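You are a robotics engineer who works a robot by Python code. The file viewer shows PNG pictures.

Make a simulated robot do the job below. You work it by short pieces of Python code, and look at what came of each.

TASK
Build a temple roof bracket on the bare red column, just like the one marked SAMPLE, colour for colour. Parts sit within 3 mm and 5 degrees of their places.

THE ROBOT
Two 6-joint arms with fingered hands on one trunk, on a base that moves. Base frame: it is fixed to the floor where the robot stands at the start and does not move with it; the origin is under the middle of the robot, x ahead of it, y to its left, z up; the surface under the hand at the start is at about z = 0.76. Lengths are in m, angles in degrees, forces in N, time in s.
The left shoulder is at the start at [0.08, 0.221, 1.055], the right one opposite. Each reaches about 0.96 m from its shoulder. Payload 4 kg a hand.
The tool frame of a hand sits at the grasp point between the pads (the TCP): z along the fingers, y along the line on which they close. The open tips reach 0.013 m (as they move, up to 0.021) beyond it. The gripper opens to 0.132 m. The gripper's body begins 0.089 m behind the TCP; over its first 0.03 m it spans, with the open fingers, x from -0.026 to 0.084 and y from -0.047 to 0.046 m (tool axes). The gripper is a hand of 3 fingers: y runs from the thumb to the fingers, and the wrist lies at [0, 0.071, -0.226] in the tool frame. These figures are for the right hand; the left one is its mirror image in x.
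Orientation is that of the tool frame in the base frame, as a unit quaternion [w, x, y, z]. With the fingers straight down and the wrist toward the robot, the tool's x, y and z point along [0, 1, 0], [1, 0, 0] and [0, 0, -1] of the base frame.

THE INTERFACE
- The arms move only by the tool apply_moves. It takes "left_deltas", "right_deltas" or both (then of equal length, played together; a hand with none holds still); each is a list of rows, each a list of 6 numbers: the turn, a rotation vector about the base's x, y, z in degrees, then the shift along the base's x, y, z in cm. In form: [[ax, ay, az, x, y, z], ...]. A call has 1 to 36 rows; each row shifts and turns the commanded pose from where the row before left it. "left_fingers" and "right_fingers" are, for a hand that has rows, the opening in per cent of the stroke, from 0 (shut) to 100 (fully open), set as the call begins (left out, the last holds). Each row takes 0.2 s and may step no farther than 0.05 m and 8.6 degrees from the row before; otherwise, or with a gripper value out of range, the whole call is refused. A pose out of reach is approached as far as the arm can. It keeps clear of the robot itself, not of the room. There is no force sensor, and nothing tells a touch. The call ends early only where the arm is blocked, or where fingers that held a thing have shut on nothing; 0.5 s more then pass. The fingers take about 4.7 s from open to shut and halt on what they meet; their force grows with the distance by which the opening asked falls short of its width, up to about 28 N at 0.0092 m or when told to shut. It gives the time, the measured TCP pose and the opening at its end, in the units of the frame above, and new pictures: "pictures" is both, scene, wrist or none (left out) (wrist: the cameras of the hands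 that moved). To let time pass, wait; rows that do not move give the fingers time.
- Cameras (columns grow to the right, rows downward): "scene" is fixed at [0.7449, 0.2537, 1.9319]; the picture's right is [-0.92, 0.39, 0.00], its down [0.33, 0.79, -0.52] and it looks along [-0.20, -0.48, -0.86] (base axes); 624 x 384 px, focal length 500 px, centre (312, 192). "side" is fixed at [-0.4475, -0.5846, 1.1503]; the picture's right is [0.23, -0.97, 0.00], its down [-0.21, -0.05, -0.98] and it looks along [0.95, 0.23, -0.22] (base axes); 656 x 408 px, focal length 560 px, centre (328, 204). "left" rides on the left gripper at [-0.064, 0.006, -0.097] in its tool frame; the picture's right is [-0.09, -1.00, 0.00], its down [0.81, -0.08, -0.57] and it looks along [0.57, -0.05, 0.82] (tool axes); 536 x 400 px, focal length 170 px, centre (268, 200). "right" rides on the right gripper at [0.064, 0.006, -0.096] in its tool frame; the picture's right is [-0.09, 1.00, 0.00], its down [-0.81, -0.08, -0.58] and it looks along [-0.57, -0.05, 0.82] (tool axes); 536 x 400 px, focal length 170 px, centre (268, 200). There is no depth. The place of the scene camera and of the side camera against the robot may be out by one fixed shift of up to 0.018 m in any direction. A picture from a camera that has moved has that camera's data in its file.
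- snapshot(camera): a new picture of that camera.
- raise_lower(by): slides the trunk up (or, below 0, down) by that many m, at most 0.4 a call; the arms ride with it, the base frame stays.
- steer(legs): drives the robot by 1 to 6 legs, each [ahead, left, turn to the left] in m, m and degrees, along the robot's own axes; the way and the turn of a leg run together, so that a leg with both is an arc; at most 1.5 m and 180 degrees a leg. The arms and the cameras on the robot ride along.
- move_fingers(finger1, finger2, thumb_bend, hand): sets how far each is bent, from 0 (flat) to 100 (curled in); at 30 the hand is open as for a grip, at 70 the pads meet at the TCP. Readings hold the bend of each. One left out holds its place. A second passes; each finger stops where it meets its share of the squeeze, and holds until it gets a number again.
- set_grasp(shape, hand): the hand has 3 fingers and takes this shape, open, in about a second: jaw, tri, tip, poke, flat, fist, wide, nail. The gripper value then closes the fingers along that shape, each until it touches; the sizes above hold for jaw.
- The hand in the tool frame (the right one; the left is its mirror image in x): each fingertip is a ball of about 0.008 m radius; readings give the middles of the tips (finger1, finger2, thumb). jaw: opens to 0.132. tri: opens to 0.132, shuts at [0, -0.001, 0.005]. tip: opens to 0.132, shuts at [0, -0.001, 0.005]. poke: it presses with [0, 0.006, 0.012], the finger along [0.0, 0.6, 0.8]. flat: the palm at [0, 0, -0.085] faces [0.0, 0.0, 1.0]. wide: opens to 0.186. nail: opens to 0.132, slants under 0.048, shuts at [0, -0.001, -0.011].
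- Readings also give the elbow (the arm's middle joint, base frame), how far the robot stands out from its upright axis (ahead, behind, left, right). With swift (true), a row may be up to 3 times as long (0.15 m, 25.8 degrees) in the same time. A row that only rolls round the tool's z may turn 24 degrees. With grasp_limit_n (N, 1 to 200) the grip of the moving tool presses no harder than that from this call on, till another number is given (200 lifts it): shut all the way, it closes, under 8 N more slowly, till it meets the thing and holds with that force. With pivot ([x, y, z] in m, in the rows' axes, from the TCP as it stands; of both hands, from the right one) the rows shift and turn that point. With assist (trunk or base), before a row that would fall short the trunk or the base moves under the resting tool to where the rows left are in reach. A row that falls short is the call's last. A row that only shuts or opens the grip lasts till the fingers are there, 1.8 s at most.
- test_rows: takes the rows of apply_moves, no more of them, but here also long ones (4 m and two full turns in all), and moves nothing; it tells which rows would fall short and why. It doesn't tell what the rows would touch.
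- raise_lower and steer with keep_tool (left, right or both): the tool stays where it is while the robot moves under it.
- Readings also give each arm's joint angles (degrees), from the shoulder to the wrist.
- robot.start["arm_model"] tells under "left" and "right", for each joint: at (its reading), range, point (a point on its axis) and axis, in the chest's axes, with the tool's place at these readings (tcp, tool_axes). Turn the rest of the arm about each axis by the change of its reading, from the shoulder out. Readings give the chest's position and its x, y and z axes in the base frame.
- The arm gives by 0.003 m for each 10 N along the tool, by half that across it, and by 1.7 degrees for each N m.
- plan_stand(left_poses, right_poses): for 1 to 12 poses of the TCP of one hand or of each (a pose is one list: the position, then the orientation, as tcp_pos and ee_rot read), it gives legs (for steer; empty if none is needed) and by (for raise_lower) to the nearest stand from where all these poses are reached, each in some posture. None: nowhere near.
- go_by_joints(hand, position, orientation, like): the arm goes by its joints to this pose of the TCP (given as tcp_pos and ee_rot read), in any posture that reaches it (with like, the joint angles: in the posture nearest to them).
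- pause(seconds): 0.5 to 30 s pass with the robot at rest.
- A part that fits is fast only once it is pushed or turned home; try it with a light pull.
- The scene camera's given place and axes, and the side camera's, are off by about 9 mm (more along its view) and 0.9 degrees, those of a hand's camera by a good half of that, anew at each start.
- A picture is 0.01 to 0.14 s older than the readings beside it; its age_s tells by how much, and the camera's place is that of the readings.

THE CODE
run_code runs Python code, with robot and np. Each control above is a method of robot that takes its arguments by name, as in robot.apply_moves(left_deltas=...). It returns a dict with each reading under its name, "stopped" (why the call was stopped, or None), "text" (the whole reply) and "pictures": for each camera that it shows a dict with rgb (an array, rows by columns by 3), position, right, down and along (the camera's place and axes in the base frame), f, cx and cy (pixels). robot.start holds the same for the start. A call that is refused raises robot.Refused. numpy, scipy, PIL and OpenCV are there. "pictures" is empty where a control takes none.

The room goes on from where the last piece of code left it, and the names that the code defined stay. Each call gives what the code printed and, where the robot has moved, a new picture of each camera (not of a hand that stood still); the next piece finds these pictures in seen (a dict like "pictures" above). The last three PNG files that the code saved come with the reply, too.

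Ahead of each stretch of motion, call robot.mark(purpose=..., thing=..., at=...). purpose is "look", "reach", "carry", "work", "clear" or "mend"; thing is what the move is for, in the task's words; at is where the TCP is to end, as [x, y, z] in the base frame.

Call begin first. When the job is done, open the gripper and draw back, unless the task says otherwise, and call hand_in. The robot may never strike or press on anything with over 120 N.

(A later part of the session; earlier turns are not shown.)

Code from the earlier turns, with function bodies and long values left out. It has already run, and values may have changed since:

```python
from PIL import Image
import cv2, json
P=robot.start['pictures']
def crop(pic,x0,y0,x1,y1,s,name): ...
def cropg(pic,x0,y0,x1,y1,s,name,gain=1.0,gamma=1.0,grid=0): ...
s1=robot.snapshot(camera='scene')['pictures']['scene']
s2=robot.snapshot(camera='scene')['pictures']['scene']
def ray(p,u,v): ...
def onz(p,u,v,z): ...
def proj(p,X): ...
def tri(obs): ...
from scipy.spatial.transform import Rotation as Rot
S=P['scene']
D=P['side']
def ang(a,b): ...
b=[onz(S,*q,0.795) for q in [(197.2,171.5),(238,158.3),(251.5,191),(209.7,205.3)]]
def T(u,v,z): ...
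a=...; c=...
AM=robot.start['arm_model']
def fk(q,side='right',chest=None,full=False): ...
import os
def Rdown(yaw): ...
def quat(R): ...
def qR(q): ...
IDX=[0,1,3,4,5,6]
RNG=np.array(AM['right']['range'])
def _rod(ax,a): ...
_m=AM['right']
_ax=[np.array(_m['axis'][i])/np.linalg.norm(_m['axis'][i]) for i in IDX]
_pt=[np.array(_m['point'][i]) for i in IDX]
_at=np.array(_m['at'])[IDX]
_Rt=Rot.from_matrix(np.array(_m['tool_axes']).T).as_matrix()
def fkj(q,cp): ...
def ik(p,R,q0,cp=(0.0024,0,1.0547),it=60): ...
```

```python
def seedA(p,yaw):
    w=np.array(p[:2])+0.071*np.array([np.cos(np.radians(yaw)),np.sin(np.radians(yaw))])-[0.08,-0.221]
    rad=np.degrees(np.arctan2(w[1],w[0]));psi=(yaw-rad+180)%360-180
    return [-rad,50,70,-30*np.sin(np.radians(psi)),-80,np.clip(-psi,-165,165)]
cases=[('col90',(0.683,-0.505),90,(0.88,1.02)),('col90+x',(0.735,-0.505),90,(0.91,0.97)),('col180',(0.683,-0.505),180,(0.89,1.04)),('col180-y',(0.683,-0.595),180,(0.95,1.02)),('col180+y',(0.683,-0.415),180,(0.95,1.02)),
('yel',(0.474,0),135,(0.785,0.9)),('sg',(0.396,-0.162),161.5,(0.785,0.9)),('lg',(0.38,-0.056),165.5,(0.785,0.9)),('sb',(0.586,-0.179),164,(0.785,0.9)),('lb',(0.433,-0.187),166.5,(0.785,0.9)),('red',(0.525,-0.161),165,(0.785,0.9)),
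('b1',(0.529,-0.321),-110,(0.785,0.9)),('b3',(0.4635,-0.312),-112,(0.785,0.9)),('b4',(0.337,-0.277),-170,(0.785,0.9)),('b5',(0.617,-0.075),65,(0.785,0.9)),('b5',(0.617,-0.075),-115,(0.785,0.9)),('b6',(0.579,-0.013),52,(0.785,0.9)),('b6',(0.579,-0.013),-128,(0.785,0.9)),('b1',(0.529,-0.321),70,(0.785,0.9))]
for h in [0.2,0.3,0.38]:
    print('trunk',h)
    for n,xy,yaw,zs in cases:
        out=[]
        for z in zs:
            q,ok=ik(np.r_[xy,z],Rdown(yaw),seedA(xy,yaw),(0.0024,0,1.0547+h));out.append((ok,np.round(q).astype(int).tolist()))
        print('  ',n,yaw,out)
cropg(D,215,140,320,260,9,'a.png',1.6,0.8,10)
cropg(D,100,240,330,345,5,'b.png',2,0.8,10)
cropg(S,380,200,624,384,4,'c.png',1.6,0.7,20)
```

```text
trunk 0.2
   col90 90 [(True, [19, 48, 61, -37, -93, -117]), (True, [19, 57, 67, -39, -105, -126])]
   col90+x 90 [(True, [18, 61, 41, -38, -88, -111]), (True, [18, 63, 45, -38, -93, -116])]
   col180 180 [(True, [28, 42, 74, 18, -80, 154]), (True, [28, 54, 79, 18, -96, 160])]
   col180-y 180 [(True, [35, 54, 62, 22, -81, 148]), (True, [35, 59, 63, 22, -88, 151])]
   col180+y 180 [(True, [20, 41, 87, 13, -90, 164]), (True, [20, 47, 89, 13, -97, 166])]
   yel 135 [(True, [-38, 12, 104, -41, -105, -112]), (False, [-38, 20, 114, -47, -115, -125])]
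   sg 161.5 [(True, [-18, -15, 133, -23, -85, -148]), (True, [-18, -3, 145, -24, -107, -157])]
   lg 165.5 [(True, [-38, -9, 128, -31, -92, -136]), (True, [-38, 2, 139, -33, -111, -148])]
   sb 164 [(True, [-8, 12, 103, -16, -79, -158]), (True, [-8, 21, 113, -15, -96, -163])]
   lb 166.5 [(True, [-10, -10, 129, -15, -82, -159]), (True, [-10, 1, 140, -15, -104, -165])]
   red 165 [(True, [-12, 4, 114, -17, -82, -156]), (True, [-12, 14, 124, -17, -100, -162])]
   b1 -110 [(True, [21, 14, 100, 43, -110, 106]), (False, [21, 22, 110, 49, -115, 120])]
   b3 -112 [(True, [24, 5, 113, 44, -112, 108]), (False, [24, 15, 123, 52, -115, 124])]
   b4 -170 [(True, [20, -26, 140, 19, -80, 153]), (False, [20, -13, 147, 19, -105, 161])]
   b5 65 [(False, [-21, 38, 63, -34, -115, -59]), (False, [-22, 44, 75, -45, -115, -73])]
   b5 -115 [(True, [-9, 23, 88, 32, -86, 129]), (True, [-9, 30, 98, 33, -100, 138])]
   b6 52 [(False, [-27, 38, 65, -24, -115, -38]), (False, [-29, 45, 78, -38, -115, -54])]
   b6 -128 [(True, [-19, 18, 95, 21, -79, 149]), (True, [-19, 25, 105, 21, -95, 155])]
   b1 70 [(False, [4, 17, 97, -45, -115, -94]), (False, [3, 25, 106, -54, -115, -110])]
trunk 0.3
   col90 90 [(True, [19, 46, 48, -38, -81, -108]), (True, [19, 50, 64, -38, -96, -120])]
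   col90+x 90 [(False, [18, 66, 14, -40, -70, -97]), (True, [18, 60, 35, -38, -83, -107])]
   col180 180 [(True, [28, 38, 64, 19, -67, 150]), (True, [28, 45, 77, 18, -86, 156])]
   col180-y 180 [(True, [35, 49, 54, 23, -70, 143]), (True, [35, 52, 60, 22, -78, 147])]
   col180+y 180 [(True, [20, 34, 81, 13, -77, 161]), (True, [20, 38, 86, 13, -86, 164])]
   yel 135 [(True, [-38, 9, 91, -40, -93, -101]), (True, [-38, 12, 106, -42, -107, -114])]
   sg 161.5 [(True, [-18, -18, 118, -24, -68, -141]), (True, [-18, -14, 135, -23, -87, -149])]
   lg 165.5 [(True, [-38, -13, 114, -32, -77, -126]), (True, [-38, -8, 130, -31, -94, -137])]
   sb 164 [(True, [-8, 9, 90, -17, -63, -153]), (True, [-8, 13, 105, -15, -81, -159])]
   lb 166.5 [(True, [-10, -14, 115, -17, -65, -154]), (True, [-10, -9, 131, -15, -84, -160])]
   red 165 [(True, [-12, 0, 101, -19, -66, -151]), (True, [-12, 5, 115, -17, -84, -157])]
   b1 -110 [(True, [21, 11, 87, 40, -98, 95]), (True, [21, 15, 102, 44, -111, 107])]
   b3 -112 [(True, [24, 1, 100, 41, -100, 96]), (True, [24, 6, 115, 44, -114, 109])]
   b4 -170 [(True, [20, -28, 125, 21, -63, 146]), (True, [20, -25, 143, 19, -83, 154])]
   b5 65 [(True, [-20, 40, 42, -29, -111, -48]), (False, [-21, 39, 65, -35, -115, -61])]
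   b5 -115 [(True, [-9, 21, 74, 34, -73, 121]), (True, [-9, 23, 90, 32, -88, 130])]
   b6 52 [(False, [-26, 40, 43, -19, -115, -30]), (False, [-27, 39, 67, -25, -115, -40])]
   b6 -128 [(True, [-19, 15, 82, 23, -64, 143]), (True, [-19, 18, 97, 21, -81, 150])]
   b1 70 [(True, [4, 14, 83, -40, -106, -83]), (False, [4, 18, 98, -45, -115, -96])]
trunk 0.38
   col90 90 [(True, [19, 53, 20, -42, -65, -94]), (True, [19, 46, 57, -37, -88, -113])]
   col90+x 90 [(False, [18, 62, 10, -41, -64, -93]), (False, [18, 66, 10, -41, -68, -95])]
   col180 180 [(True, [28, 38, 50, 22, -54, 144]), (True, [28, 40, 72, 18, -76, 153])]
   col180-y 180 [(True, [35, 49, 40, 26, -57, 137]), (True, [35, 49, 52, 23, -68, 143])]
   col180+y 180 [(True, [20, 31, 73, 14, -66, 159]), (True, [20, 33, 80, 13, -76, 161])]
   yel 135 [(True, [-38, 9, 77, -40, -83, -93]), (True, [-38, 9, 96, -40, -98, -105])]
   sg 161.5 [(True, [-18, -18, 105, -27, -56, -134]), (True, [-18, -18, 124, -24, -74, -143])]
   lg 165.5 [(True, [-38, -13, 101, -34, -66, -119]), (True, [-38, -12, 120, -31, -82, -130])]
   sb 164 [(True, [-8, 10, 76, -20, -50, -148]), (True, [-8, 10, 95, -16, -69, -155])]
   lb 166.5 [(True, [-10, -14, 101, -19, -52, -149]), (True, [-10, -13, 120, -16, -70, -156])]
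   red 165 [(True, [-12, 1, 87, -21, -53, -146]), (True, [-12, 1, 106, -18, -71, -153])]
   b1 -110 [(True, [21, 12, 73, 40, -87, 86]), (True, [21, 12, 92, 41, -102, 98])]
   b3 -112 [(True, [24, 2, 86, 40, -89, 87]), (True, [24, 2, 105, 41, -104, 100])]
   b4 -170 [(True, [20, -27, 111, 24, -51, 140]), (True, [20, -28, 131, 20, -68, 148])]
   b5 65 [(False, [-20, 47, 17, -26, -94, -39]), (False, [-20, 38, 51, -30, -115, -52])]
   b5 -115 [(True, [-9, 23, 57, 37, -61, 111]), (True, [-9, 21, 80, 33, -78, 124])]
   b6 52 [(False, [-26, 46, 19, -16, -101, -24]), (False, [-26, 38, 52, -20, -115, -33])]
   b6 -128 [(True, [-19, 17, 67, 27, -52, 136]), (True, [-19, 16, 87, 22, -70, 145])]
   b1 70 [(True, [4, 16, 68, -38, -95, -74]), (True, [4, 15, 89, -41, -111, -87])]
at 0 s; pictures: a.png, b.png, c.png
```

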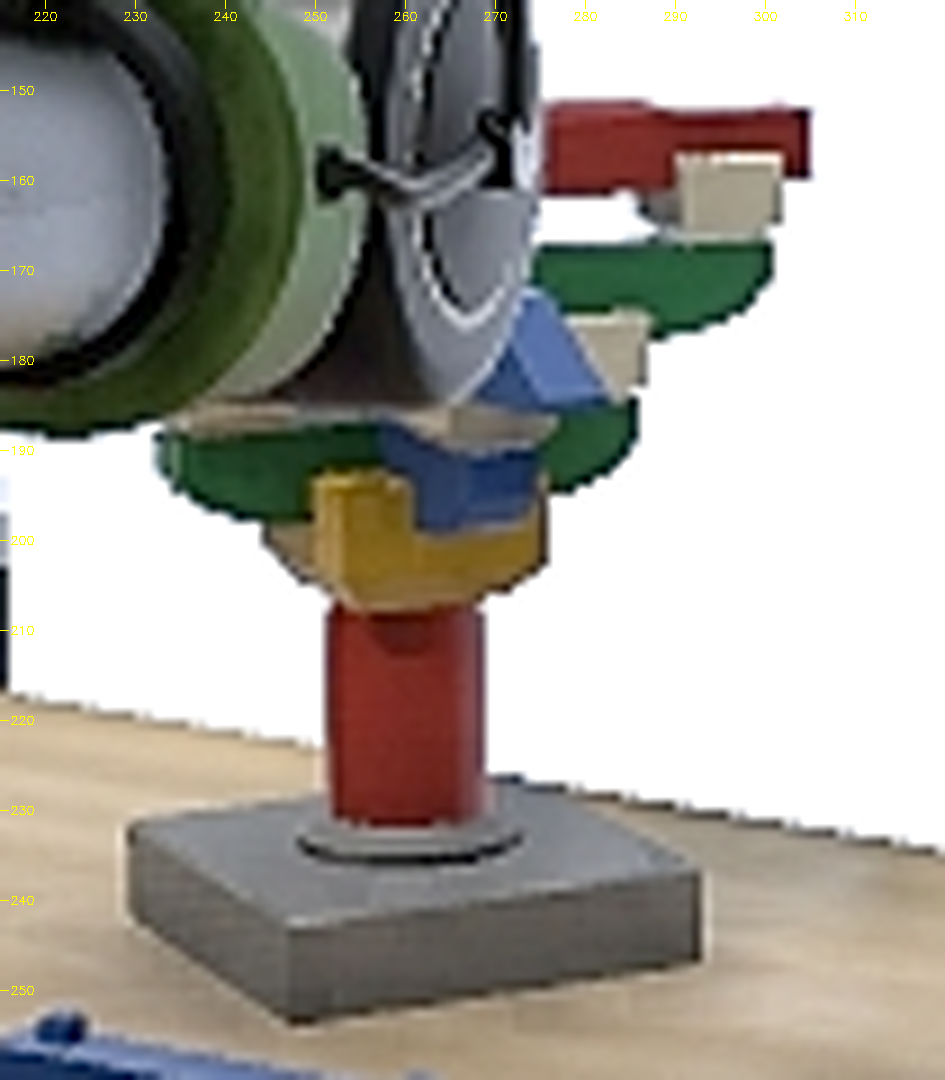

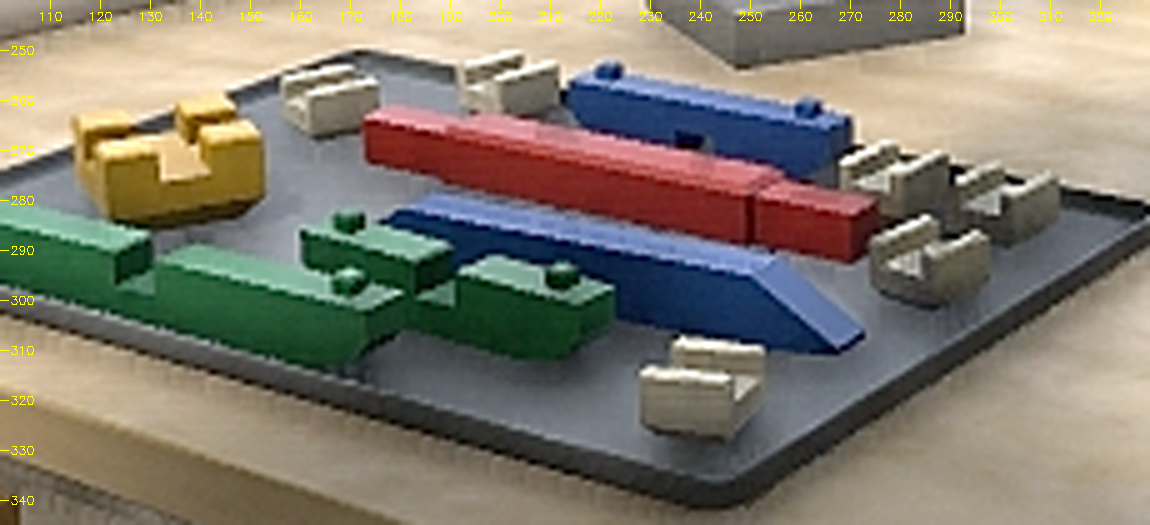

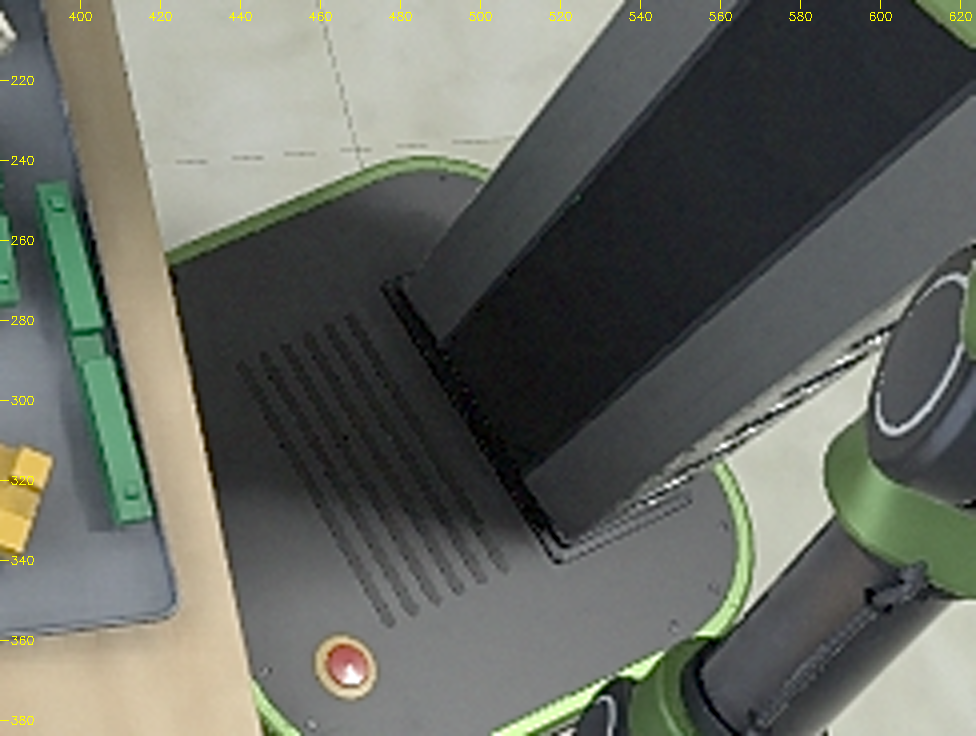

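```python
a=onz(S,381,65,0.765);b=onz(S,445,383,0.765);e=(b-a)/np.linalg.norm(b-a);n=np.array([e[1],-e[0],0]);print(n,n@a)
RL=qR(robot.start['left_ee_rot']);pL=np.array(robot.start['left_tcp_pos'])
for t in robot.start['left_fingertips']: X=pL+RL@t;print(X,n@X+0.008)
print([ (onz(D,u,v,0.765),n@onz(D,u,v,0.765)) for u,v in [(0,282),(150,334),(330,396)]])
c=[T(*p,0.80) for p in [(597,722),(740,772),(695,918),(545,865)]];print(np.mean(c,0),[ang(c[i],c[(i+1)%4]) for i in range(4)])
print(robot.test_rows(left_deltas=[[0,0,0,-3,1,0]]*2)['text'])
cp=(0.0024,0,1.0547+0.27)
qg,ok=ik(np.array([0.474,-0.004,0.88]),Rdown(135),[-38,12,106,138,107,66],cp);print(qg,ok)
q0=np.array(robot.start['right_joint angles'])[IDX]
for s in np.linspace(0,1,11):
    p,R,_,Pp=fkj(q0+(qg-q0)*s,cp);print(round(s,1),p,'z',R[:,2],'y',R[:,1],'look',R@[-0.57,-0.05,0.82],'elbow',Pp[2])
```

```text
[ 0.9481 -0.318   0.    ] 0.31599113546114743
[0.5177 0.5848 0.5262] 0.31284811929940887
[0.5157 0.6067 0.5337] 0.30401788373780403
[0.3762 0.6034 0.4811] 0.1727995823084923
[(array([0.4107, 0.2771, 0.765 ]), np.float64(0.30128238770802135)), (array([ 0.2721, -0.1295,  0.765 ]), np.float64(0.29917710236455697)), (array([ 0.1667, -0.4411,  0.765 ]), np.float64(0.2983325972290537))]
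[ 0.4754 -0.0018  0.8   ] [(np.float64(137.0493111060608), np.float64(0.05729902250922483)), (np.float64(46.07674002871555), np.float64(0.05977546078731326)), (np.float64(-42.61629484269982), np.float64(0.058682464553643926)), (np.float64(-135.23433564042023), np.float64(0.060157110700528725))]
every row is in reach
left fingertips at the last pose, as now bent (base frame): [[0.458, 0.603, 0.526], [0.456, 0.626, 0.535], [0.316, 0.623, 0.482]]
[-37.9045  12.7204 107.0749 137.8749 108.29    64.9324] True
0.0 [ 0.2537 -0.2238  1.3835] z [ 0.0042  0.0007 -1.    ] y [1.     0.0014 0.0042] look [-0.0457 -0.5695 -0.8206] elbow [ 0.4552 -0.2248  1.2915]
0.1 [ 0.2723 -0.2618  1.374 ] z [-0.1173 -0.1927 -0.9742] y [ 0.9696  0.1899 -0.1543] look [-0.0223 -0.7163 -0.6973] elbow [ 0.4482 -0.2     1.2484]
0.2 [ 0.3099 -0.2918  1.3645] z [-0.1525 -0.3781 -0.9131] y [ 0.8799  0.3687 -0.2996] look [ 0.0875 -0.8125 -0.5762] elbow [ 0.4347 -0.1767  1.2063]
0.3 [ 0.3635 -0.3073  1.3483] z [-0.1066 -0.5243 -0.8448] y [ 0.7359  0.5297 -0.4217] look [ 0.2569 -0.8364 -0.4839] elbow [ 0.4152 -0.1562  1.1658]
0.4 [ 0.4259 -0.3035  1.3197] z [-0.0032 -0.6078 -0.7941] y [ 0.5448  0.6649 -0.511 ] look [ 0.4481 -0.7791 -0.4381] elbow [ 0.3901 -0.1392  1.1275]
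0.5 [ 0.4872 -0.2788  1.2751] z [ 0.1222 -0.6169 -0.7775] y [ 0.3172  0.7665 -0.5584] look [ 0.6204 -0.6459 -0.4447] elbow [ 0.3603 -0.1266  1.0917]
0.6 [ 0.5365 -0.2353  1.2136] z [ 0.2299 -0.5548 -0.7996] y [ 0.068   0.8288 -0.5555] look [ 0.7385 -0.4546 -0.4978] elbow [ 0.3266 -0.1191  1.0591]
0.7 [ 0.5644 -0.1783  1.1375] z [ 0.2853 -0.4372 -0.8529] y [-0.1829  0.8487 -0.4963] look [ 0.7794 -0.2313 -0.5821] elbow [ 0.2902 -0.1173  1.03  ]
0.8 [ 0.5642 -0.1152  1.0518] z [ 0.2663 -0.2886 -0.9197] y [-0.412   0.8285 -0.3792] look [ 0.7356 -0.0045 -0.6772] elbow [ 0.252  -0.1214  1.0049]
0.9 [ 0.5334 -0.0545  0.9635] z [ 0.1673 -0.1353 -0.9766] y [-0.5942  0.7766 -0.2094] look [ 0.6154  0.2009 -0.7621] elbow [ 0.2132 -0.1316  0.984 ]
1.0 [ 0.4739 -0.0041  0.88  ] z [-0.0001  0.0002 -1.    ] y [-0.7072  0.707   0.0002] look [ 0.4383  0.3679 -0.82  ] elbow [ 0.175  -0.1478  0.9678]
at 0 s; pictures: scene, side
```

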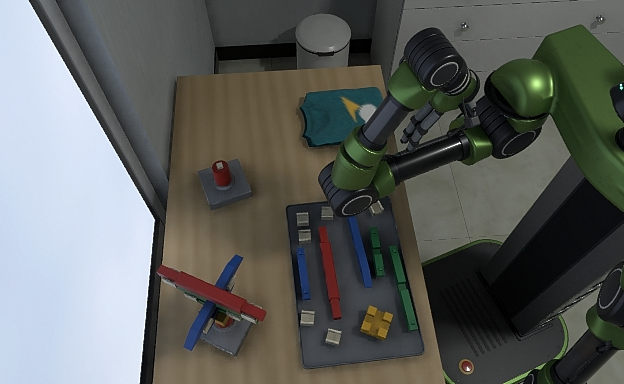

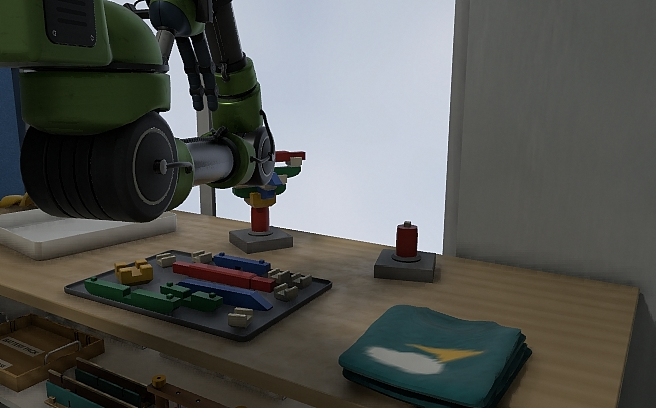

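```python
import pickle
LOG=[robot.start]; ST={'last':robot.start}
def rec(r,show=True):
    LOG.append(r); ST['last']=r
    if show:
        print('#%d'%(len(LOG)-1),'t',r['t'],'stopped',r['stopped'],'tcp',r['right_tcp_pos'],'rot',r['right_ee_rot'],'open',r['right_opening'],'q',r['right_joint angles'],'chest',r['chest position'],list(r['pictures']))
    return r
robot.mark(purpose='clear',thing='idle left hand, away from the table edge',at=[0.386,0.618,0.51])
r=rec(robot.apply_moves(left_deltas=[[0,0,0,-1.5,0.5,0],[0,0,0,-3,1,0],[0,0,0,-1.5,0.5,0]]))
print(r['left_tcp_pos'])
robot.mark(purpose='reach',thing='yellow cap block (trunk up to working height)',at=[0.257,-0.223,1.373])
r=rec(robot.raise_lower(by=0.26))
print(r['text'])
```

```text
#1 t 1.9 stopped None tcp [0.2565, -0.2227, 1.1129] rot [0.0, 0.707, 0.707, -0.001] open 0.1319 q [0.4, 78.9, 0.0, 129.7, 0.3, 111.4, -0.2] chest [0.0022, 0.0001, 1.0547] []
[0.3864, 0.6187, 0.5115]
#2 t 5.8 stopped None tcp [0.2569, -0.2226, 1.3719] rot [0.0, 0.707, 0.707, -0.001] open 0.1319 q [0.5, 79.0, 0.0, 129.8, 0.4, 111.3, -0.2] chest [0.0037, 0.0007, 1.315] []
t: 5.8
left_tcp_pos: [0.3875, 0.6196, 0.7709]
left_ee_rot: [-0.003, 0.686, 0.685, 0.246]
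left_opening: 0.132
left_shape: jaw
left_bend: [30.0, 30.0, 30.0]
left_fingertips: [[-0.0113, 0.0739, 0.0049], [0.0119, 0.0732, 0.0052], [-0.0008, -0.0754, 0.0038]]
left_joint angles: [46.8, 8.3, 0.0, 95.5, -28.3, -103.3, -46.3]
left_elbow: [0.1431, 0.2862, 0.9475]
right_tcp_pos: [0.2569, -0.2226, 1.3719]
right_ee_rot: [0.0, 0.707, 0.707, -0.001]
right_opening: 0.1319
right_shape: jaw
right_bend: [30.0, 30.0, 30.0]
right_fingertips: [[0.0126, 0.0738, 0.0052], [-0.0123, 0.0734, 0.0051], [0.0002, -0.0743, 0.0044]]
right_joint angles: [0.5, 79.0, 0.0, 129.8, 0.4, 111.3, -0.2]
right_elbow: [0.4536, -0.2232, 1.28]
trunk travel left (down, up): [-0.567, 0.273]
robot x, y, heading: [-0.001, -0.0001, 0.0]
stands out: [0.528, 0.29, 0.638, 0.292]
chest position: [0.0037, 0.0007, 1.315]
chest axes: [[1.0, 0.0, -0.0025], [0.0, 1.0, -0.0008], [0.0025, 0.0008, 1.0]]
at 6 s; pictures: scene, right, left, side
```

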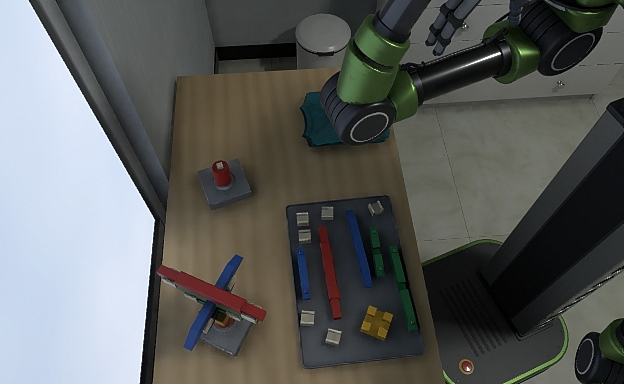

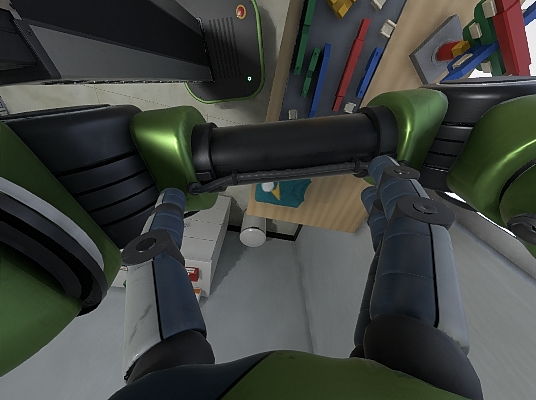

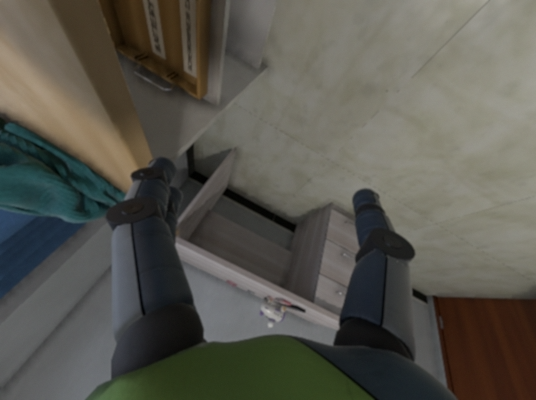

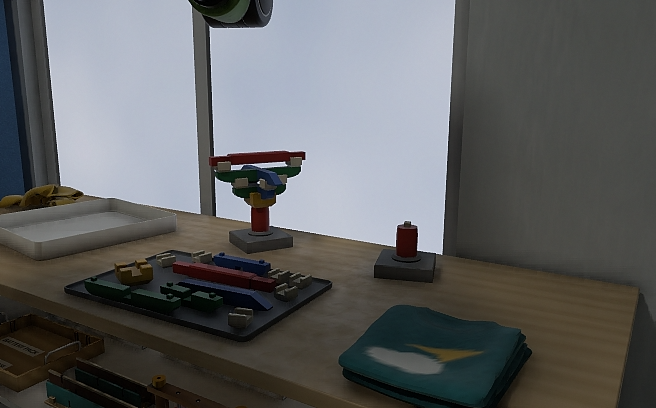

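```python
S2,D2,H2=seen['scene'],seen['side'],seen['right']
def cur():
    r=ST['last']; return np.array(r['right_tcp_pos']),qR(r['right_ee_rot'])
def curq(): return np.array(ST['last']['right_joint angles'])[IDX]
def curcp(): return np.array(ST['last']['chest position'])
def rows_from(poses,v=0.04,w=7.5,ease=(True,True)):
    ps=np.array([p for p,_ in poses]);Rs=Rot.from_matrix([R for _,R in poses])
    dp=np.linalg.norm(np.diff(ps,axis=0),axis=1);dr=np.degrees((Rs[1:]*Rs[:-1].inv()).magnitude())
    vv=np.array([v(p) for p in ps[1:]]) if callable(v) else v
    s=np.r_[0,np.cumsum(np.maximum(np.maximum(dp/vv,dr/w),1e-9))];L=s[-1]
    n=1
    while True:
        wt=np.ones(n)
        if ease[0]: wt=np.minimum(wt,(np.arange(n)+1)*0.4)
        if ease[1]: wt=np.minimum(wt,(np.arange(n)[::-1]+1)*0.4)
        if wt.sum()>=L: break
        n+=1
    t=np.clip(np.r_[0,np.cumsum(wt)]/wt.sum()*L,0,L)
    from scipy.spatial.transform import Slerp
    Pq=np.stack([np.interp(t,s,ps[:,i]) for i in range(3)],1);Rq=Slerp(s,Rs)(t)
    return np.hstack([np.degrees((Rq[1:]*Rq[:-1].inv()).as_rotvec()),np.diff(Pq,axis=0)*100]).round(4).tolist()
def jpath(qs,n=30,end=None):
    """poses along a joint path from the present pose; the model's offset is blended out"""
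    cp=curcp();qs=np.array([curq()]+list(qs));tt=np.linspace(0,len(qs)-1,n*(len(qs)-1)+1)
    Q=np.stack([np.interp(tt,np.arange(len(qs)),qs[:,i]) for i in range(6)],1)
    F=[fkj(q,cp)[:2] for q in Q];p0,R0=cur()
    e0=np.r_[p0-F[0][0],Rot.from_matrix(R0@F[0][1].T).as_rotvec()]
    e1=e0 if end is None else np.r_[end[0]-F[-1][0],Rot.from_matrix(end[1]@F[-1][1].T).as_rotvec()]
    out=[]
    for (p,R),s in zip(F,tt/tt[-1]):
        e=e0*(1-s)+e1*s;out.append((p+e[:3],Rot.from_rotvec(e[3:]).as_matrix()@R))
    return out
def go(rows,fingers=None,pictures='both',**k):
    while rows:
        part,rows=rows[:36],rows[36:]
        kw=dict(k)
        if fingers is not None: kw['right_fingers']=float(fingers)
        if not rows and pictures: kw['pictures']=pictures
        r=rec(robot.apply_moves(right_deltas=part,**kw))
        if r['stopped']: print(r['text']); raise RuntimeError('stopped')
    return r
q0=curq();qg,ok=ik(np.array([0.474,-0.004,0.88]),Rdown(136),[-38,12,106,138,107,66],curcp())
robot.mark(purpose='reach',thing='yellow cap block',at=[0.474,-0.004,0.88])
rows=rows_from(jpath([q0+(qg-q0)*0.68]));print(len(rows),robot.test_rows(right_deltas=rows)['text'])
r=go(rows)
cropg(D2,200,140,320,260,9,'a.png',1.6,0.8,10)
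cropg(r['pictures']['right'],0,0,536,400,2,'b.png',1.3,0.8,50)
```

```text
18 every row is in reach
right fingertips at the last pose, as now bent (base frame): [[0.539, -0.133, 1.103], [0.562, -0.126, 1.107], [0.571, -0.256, 1.181]]
#3 t 10.7 stopped None tcp [0.5609, -0.1888, 1.144] rot [0.114, -0.103, 0.955, -0.253] open 0.1319 q [-25.5, 34.4, 0.0, 114.7, 93.8, 109.8, 42.9] chest [0.0025, 0.0019, 1.3139] ['scene', 'right']
at 11 s; pictures: scene, right, side, a.png, b.png
```

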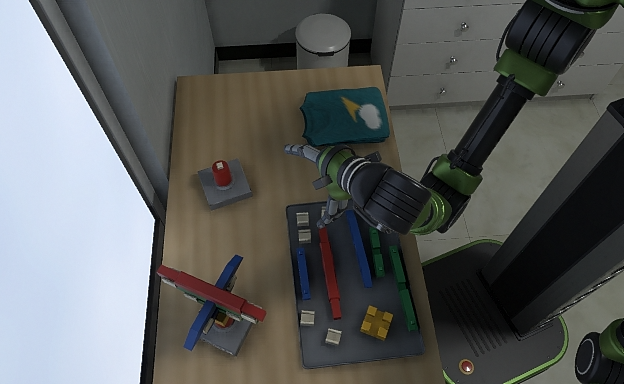

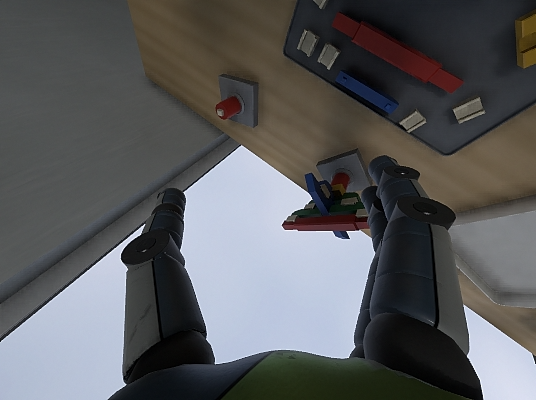

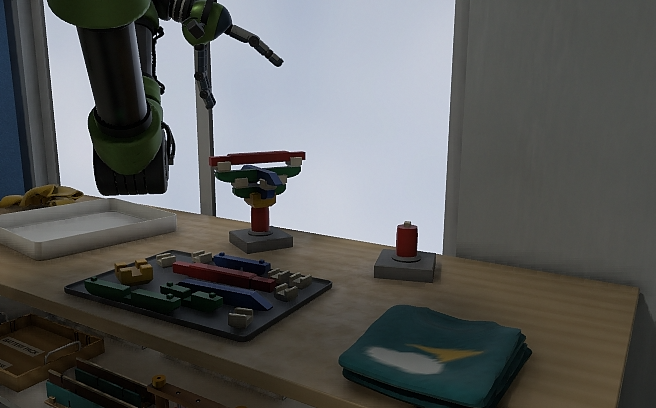

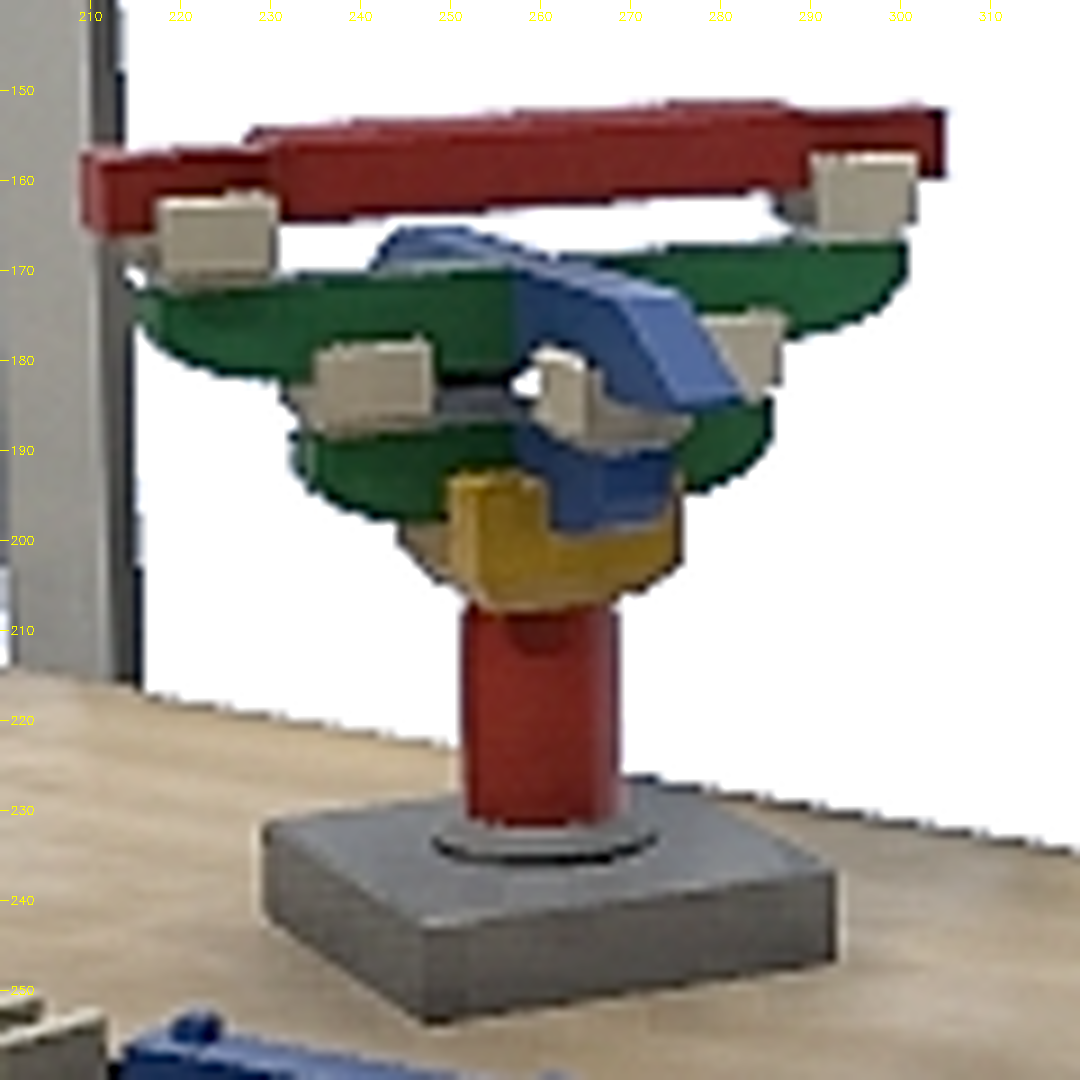

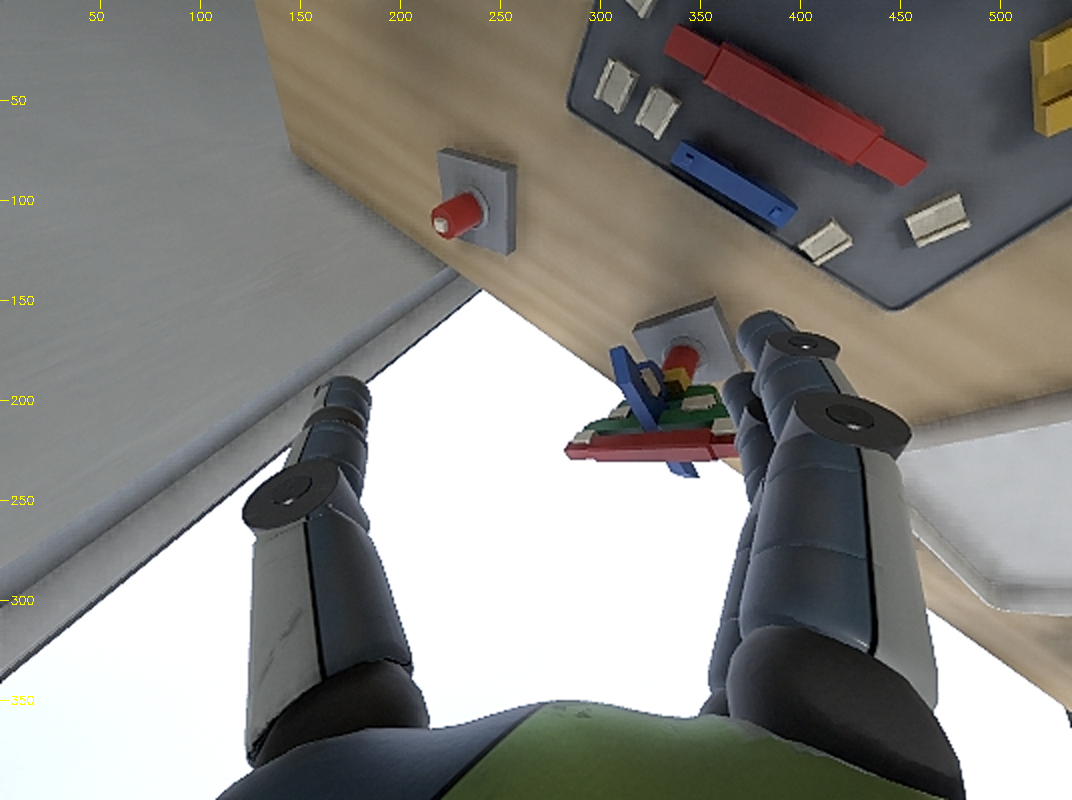

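```python
r=go(rows_from(jpath([q0+(qg-q0)*0.87])))
cropg(r['pictures']['right'],0,0,536,400,2,'a.png',1.3,0.8,50)
r=go(rows_from(jpath([qg],end=(np.array([0.474,-0.004,0.875]),Rdown(136)))),fingers=66)
cropg(r['pictures']['right'],0,0,536,400,2,'b.png',1.3,0.8,50)
print(r['text'])
```

```text
#4 t 12.6 stopped None tcp [0.5416, -0.0714, 0.9877] rot [0.07, -0.302, 0.943, -0.118] open 0.1319 q [-33.2, 21.4, 0.0, 111.9, 119.5, 109.4, 54.7] chest [0.0021, 0.002, 1.3139] ['scene', 'right']
#5 t 14.2 stopped None tcp [0.4758, -0.0068, 0.8752] rot [0.0, -0.393, 0.92, 0.001] open 0.0889 q [-37.2, 12.7, 0.0, 108.4, 138.4, 107.9, 63.0] chest [0.0033, 0.0022, 1.3144] ['scene', 'right']
t: 14.2
left_tcp_pos: [0.3873, 0.6198, 0.7714]
left_ee_rot: [-0.003, 0.686, 0.685, 0.246]
left_opening: 0.132
left_shape: jaw
left_bend: [30.0, 30.0, 30.0]
left_fingertips: [[-0.0113, 0.0739, 0.0049], [0.0119, 0.0732, 0.0052], [-0.0008, -0.0754, 0.0038]]
left_joint angles: [46.7, 8.3, 0.0, 95.6, -28.3, -103.4, -46.3]
left_elbow: [0.1431, 0.2862, 0.9475]
right_tcp_pos: [0.4758, -0.0068, 0.8752]
right_ee_rot: [0.0, -0.393, 0.92, 0.001]
right_opening: 0.0889
right_shape: jaw
right_bend: [44.0, 44.0, 43.0]
right_fingertips: [[0.0116, 0.0522, 0.0061], [-0.0122, 0.0521, 0.0058], [0.0004, -0.052, 0.0046]]
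right_joint angles: [-37.2, 12.7, 0.0, 108.4, 138.4, 107.9, 63.0]
right_elbow: [0.1769, -0.1475, 0.9581]
right joints allow a turn about the tool's z of: [10.0, -50.0]
trunk travel left (down, up): [-0.567, 0.273]
robot x, y, heading: [-0.001, -0.0001, 0.0]
stands out: [0.539, 0.29, 0.638, 0.32]
chest position: [0.0033, 0.0022, 1.3144]
chest axes: [[1.0, 0.0, -0.0018], [0.0, 1.0, -0.0012], [0.0018, 0.0012, 1.0]]
at 14 s; pictures: scene, right, side, a.png, b.png
```

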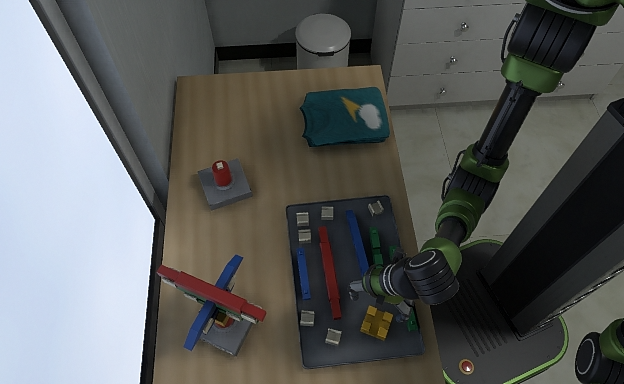

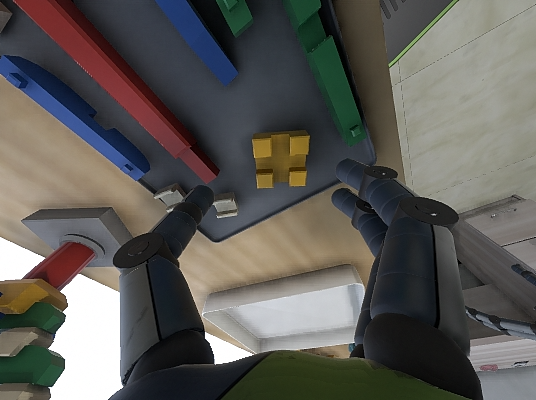

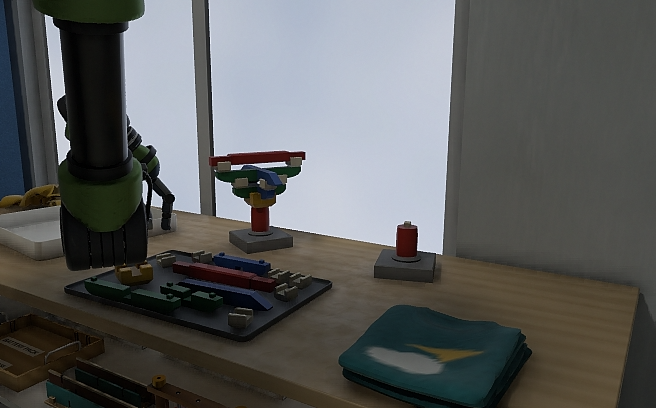

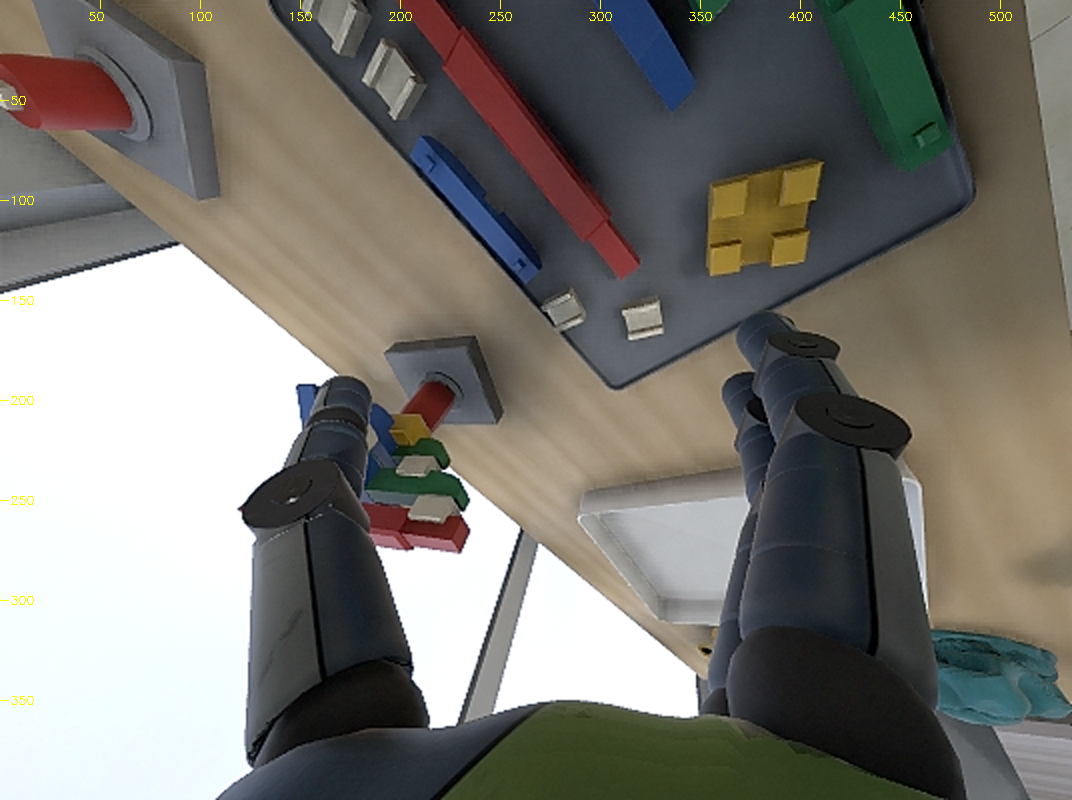

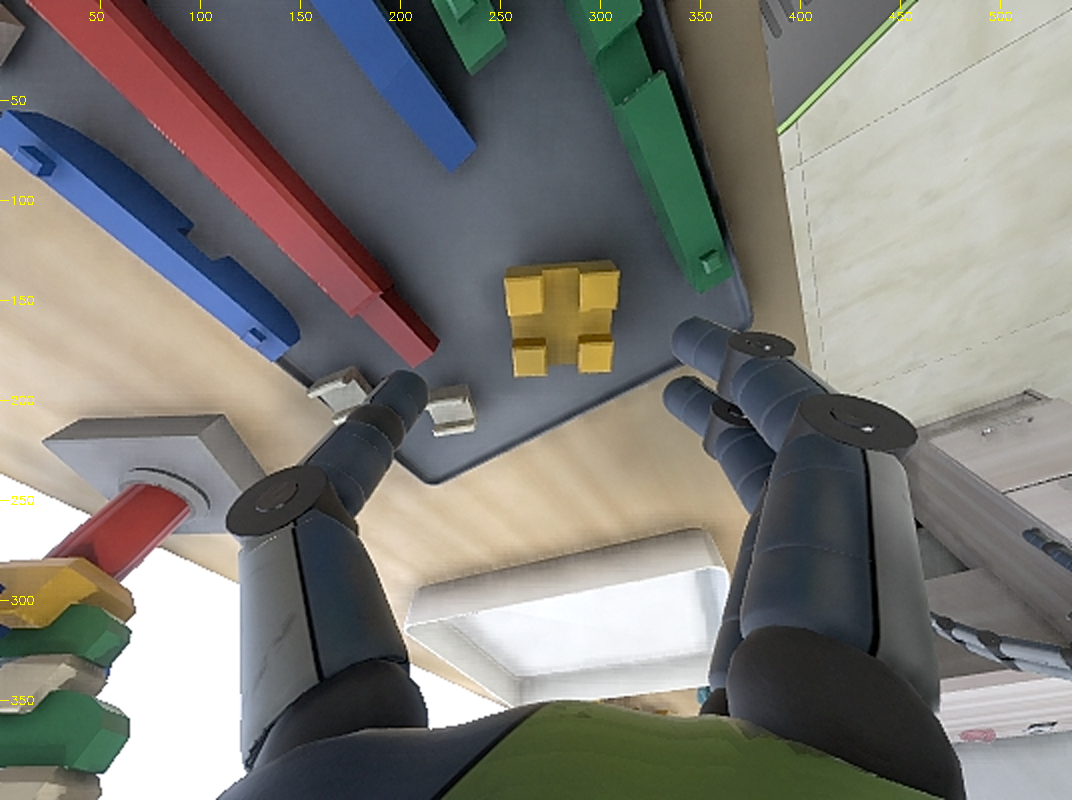

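```python
H3=LOG[3]['pictures']['right'];H4=LOG[4]['pictures']['right'];H5=seen['right']
print({k:v for k,v in H5.items() if k!='rgb'});print({k:v for k,v in LOG[5]['pictures']['right'].items() if k!='rgb'})
sn=robot.snapshot(camera='right');print(sn['text'],sn.keys())
for r_ in [LOG[0],LOG[3],LOG[4],LOG[5]]:
    h=r_['pictures']['right'];R=qR(r_['right_ee_rot']);print(R.T@(h['position']-r_['right_tcp_pos']),R.T@h['right'],R.T@h['down'],R.T@h['along'])
cropg(H5,200,110,380,230,6,'a.png',1.3,0.8,10)
cropg(H5,0,200,140,400,6,'b.png',1.3,0.8,10)
cropg(H4,140,0,340,180,6,'c.png',1.3,0.8,10)
```

```text
{'position': array([ 0.4272, -0.049 ,  0.9707]), 'right': array([-0.6544,  0.7561,  0.002 ]), 'down': array([0.618 , 0.5334, 0.5775]), 'along': array([ 0.4355,  0.3792, -0.8164]), 'f': 170.0, 'cx': 268.0, 'cy': 200.0, 'age_s': 0.019}
{'position': array([ 0.4272, -0.049 ,  0.9707]), 'right': array([-0.6544,  0.7561,  0.002 ]), 'down': array([0.618 , 0.5334, 0.5775]), 'along': array([ 0.4355,  0.3792, -0.8164]), 'f': 170.0, 'cx': 268.0, 'cy': 200.0, 'age_s': 0.019}
taken dict_keys(['stopped', 'text', 'taken', 'pictures'])
[ 0.0644  0.0058 -0.0955] [-0.0921  0.9958 -0.0006] [-0.8139 -0.0757 -0.5761] [-0.5737 -0.0526  0.8173]
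[ 0.0637  0.0041 -0.0968] [-0.0927  0.9956 -0.0005] [-0.8162 -0.0762 -0.5727] [-0.5703 -0.0527  0.8197]
[ 0.0635  0.0066 -0.0957] [-0.0939  0.9956  0.    ] [-0.8153 -0.0769 -0.574 ] [-0.5715 -0.0539  0.8189]
[ 0.064   0.0061 -0.0955] [-0.0939  0.9956 -0.0001] [-0.8131 -0.0767 -0.577 ] [-0.5744 -0.054   0.8168]
at 14 s; pictures: a.png, b.png, c.png
```

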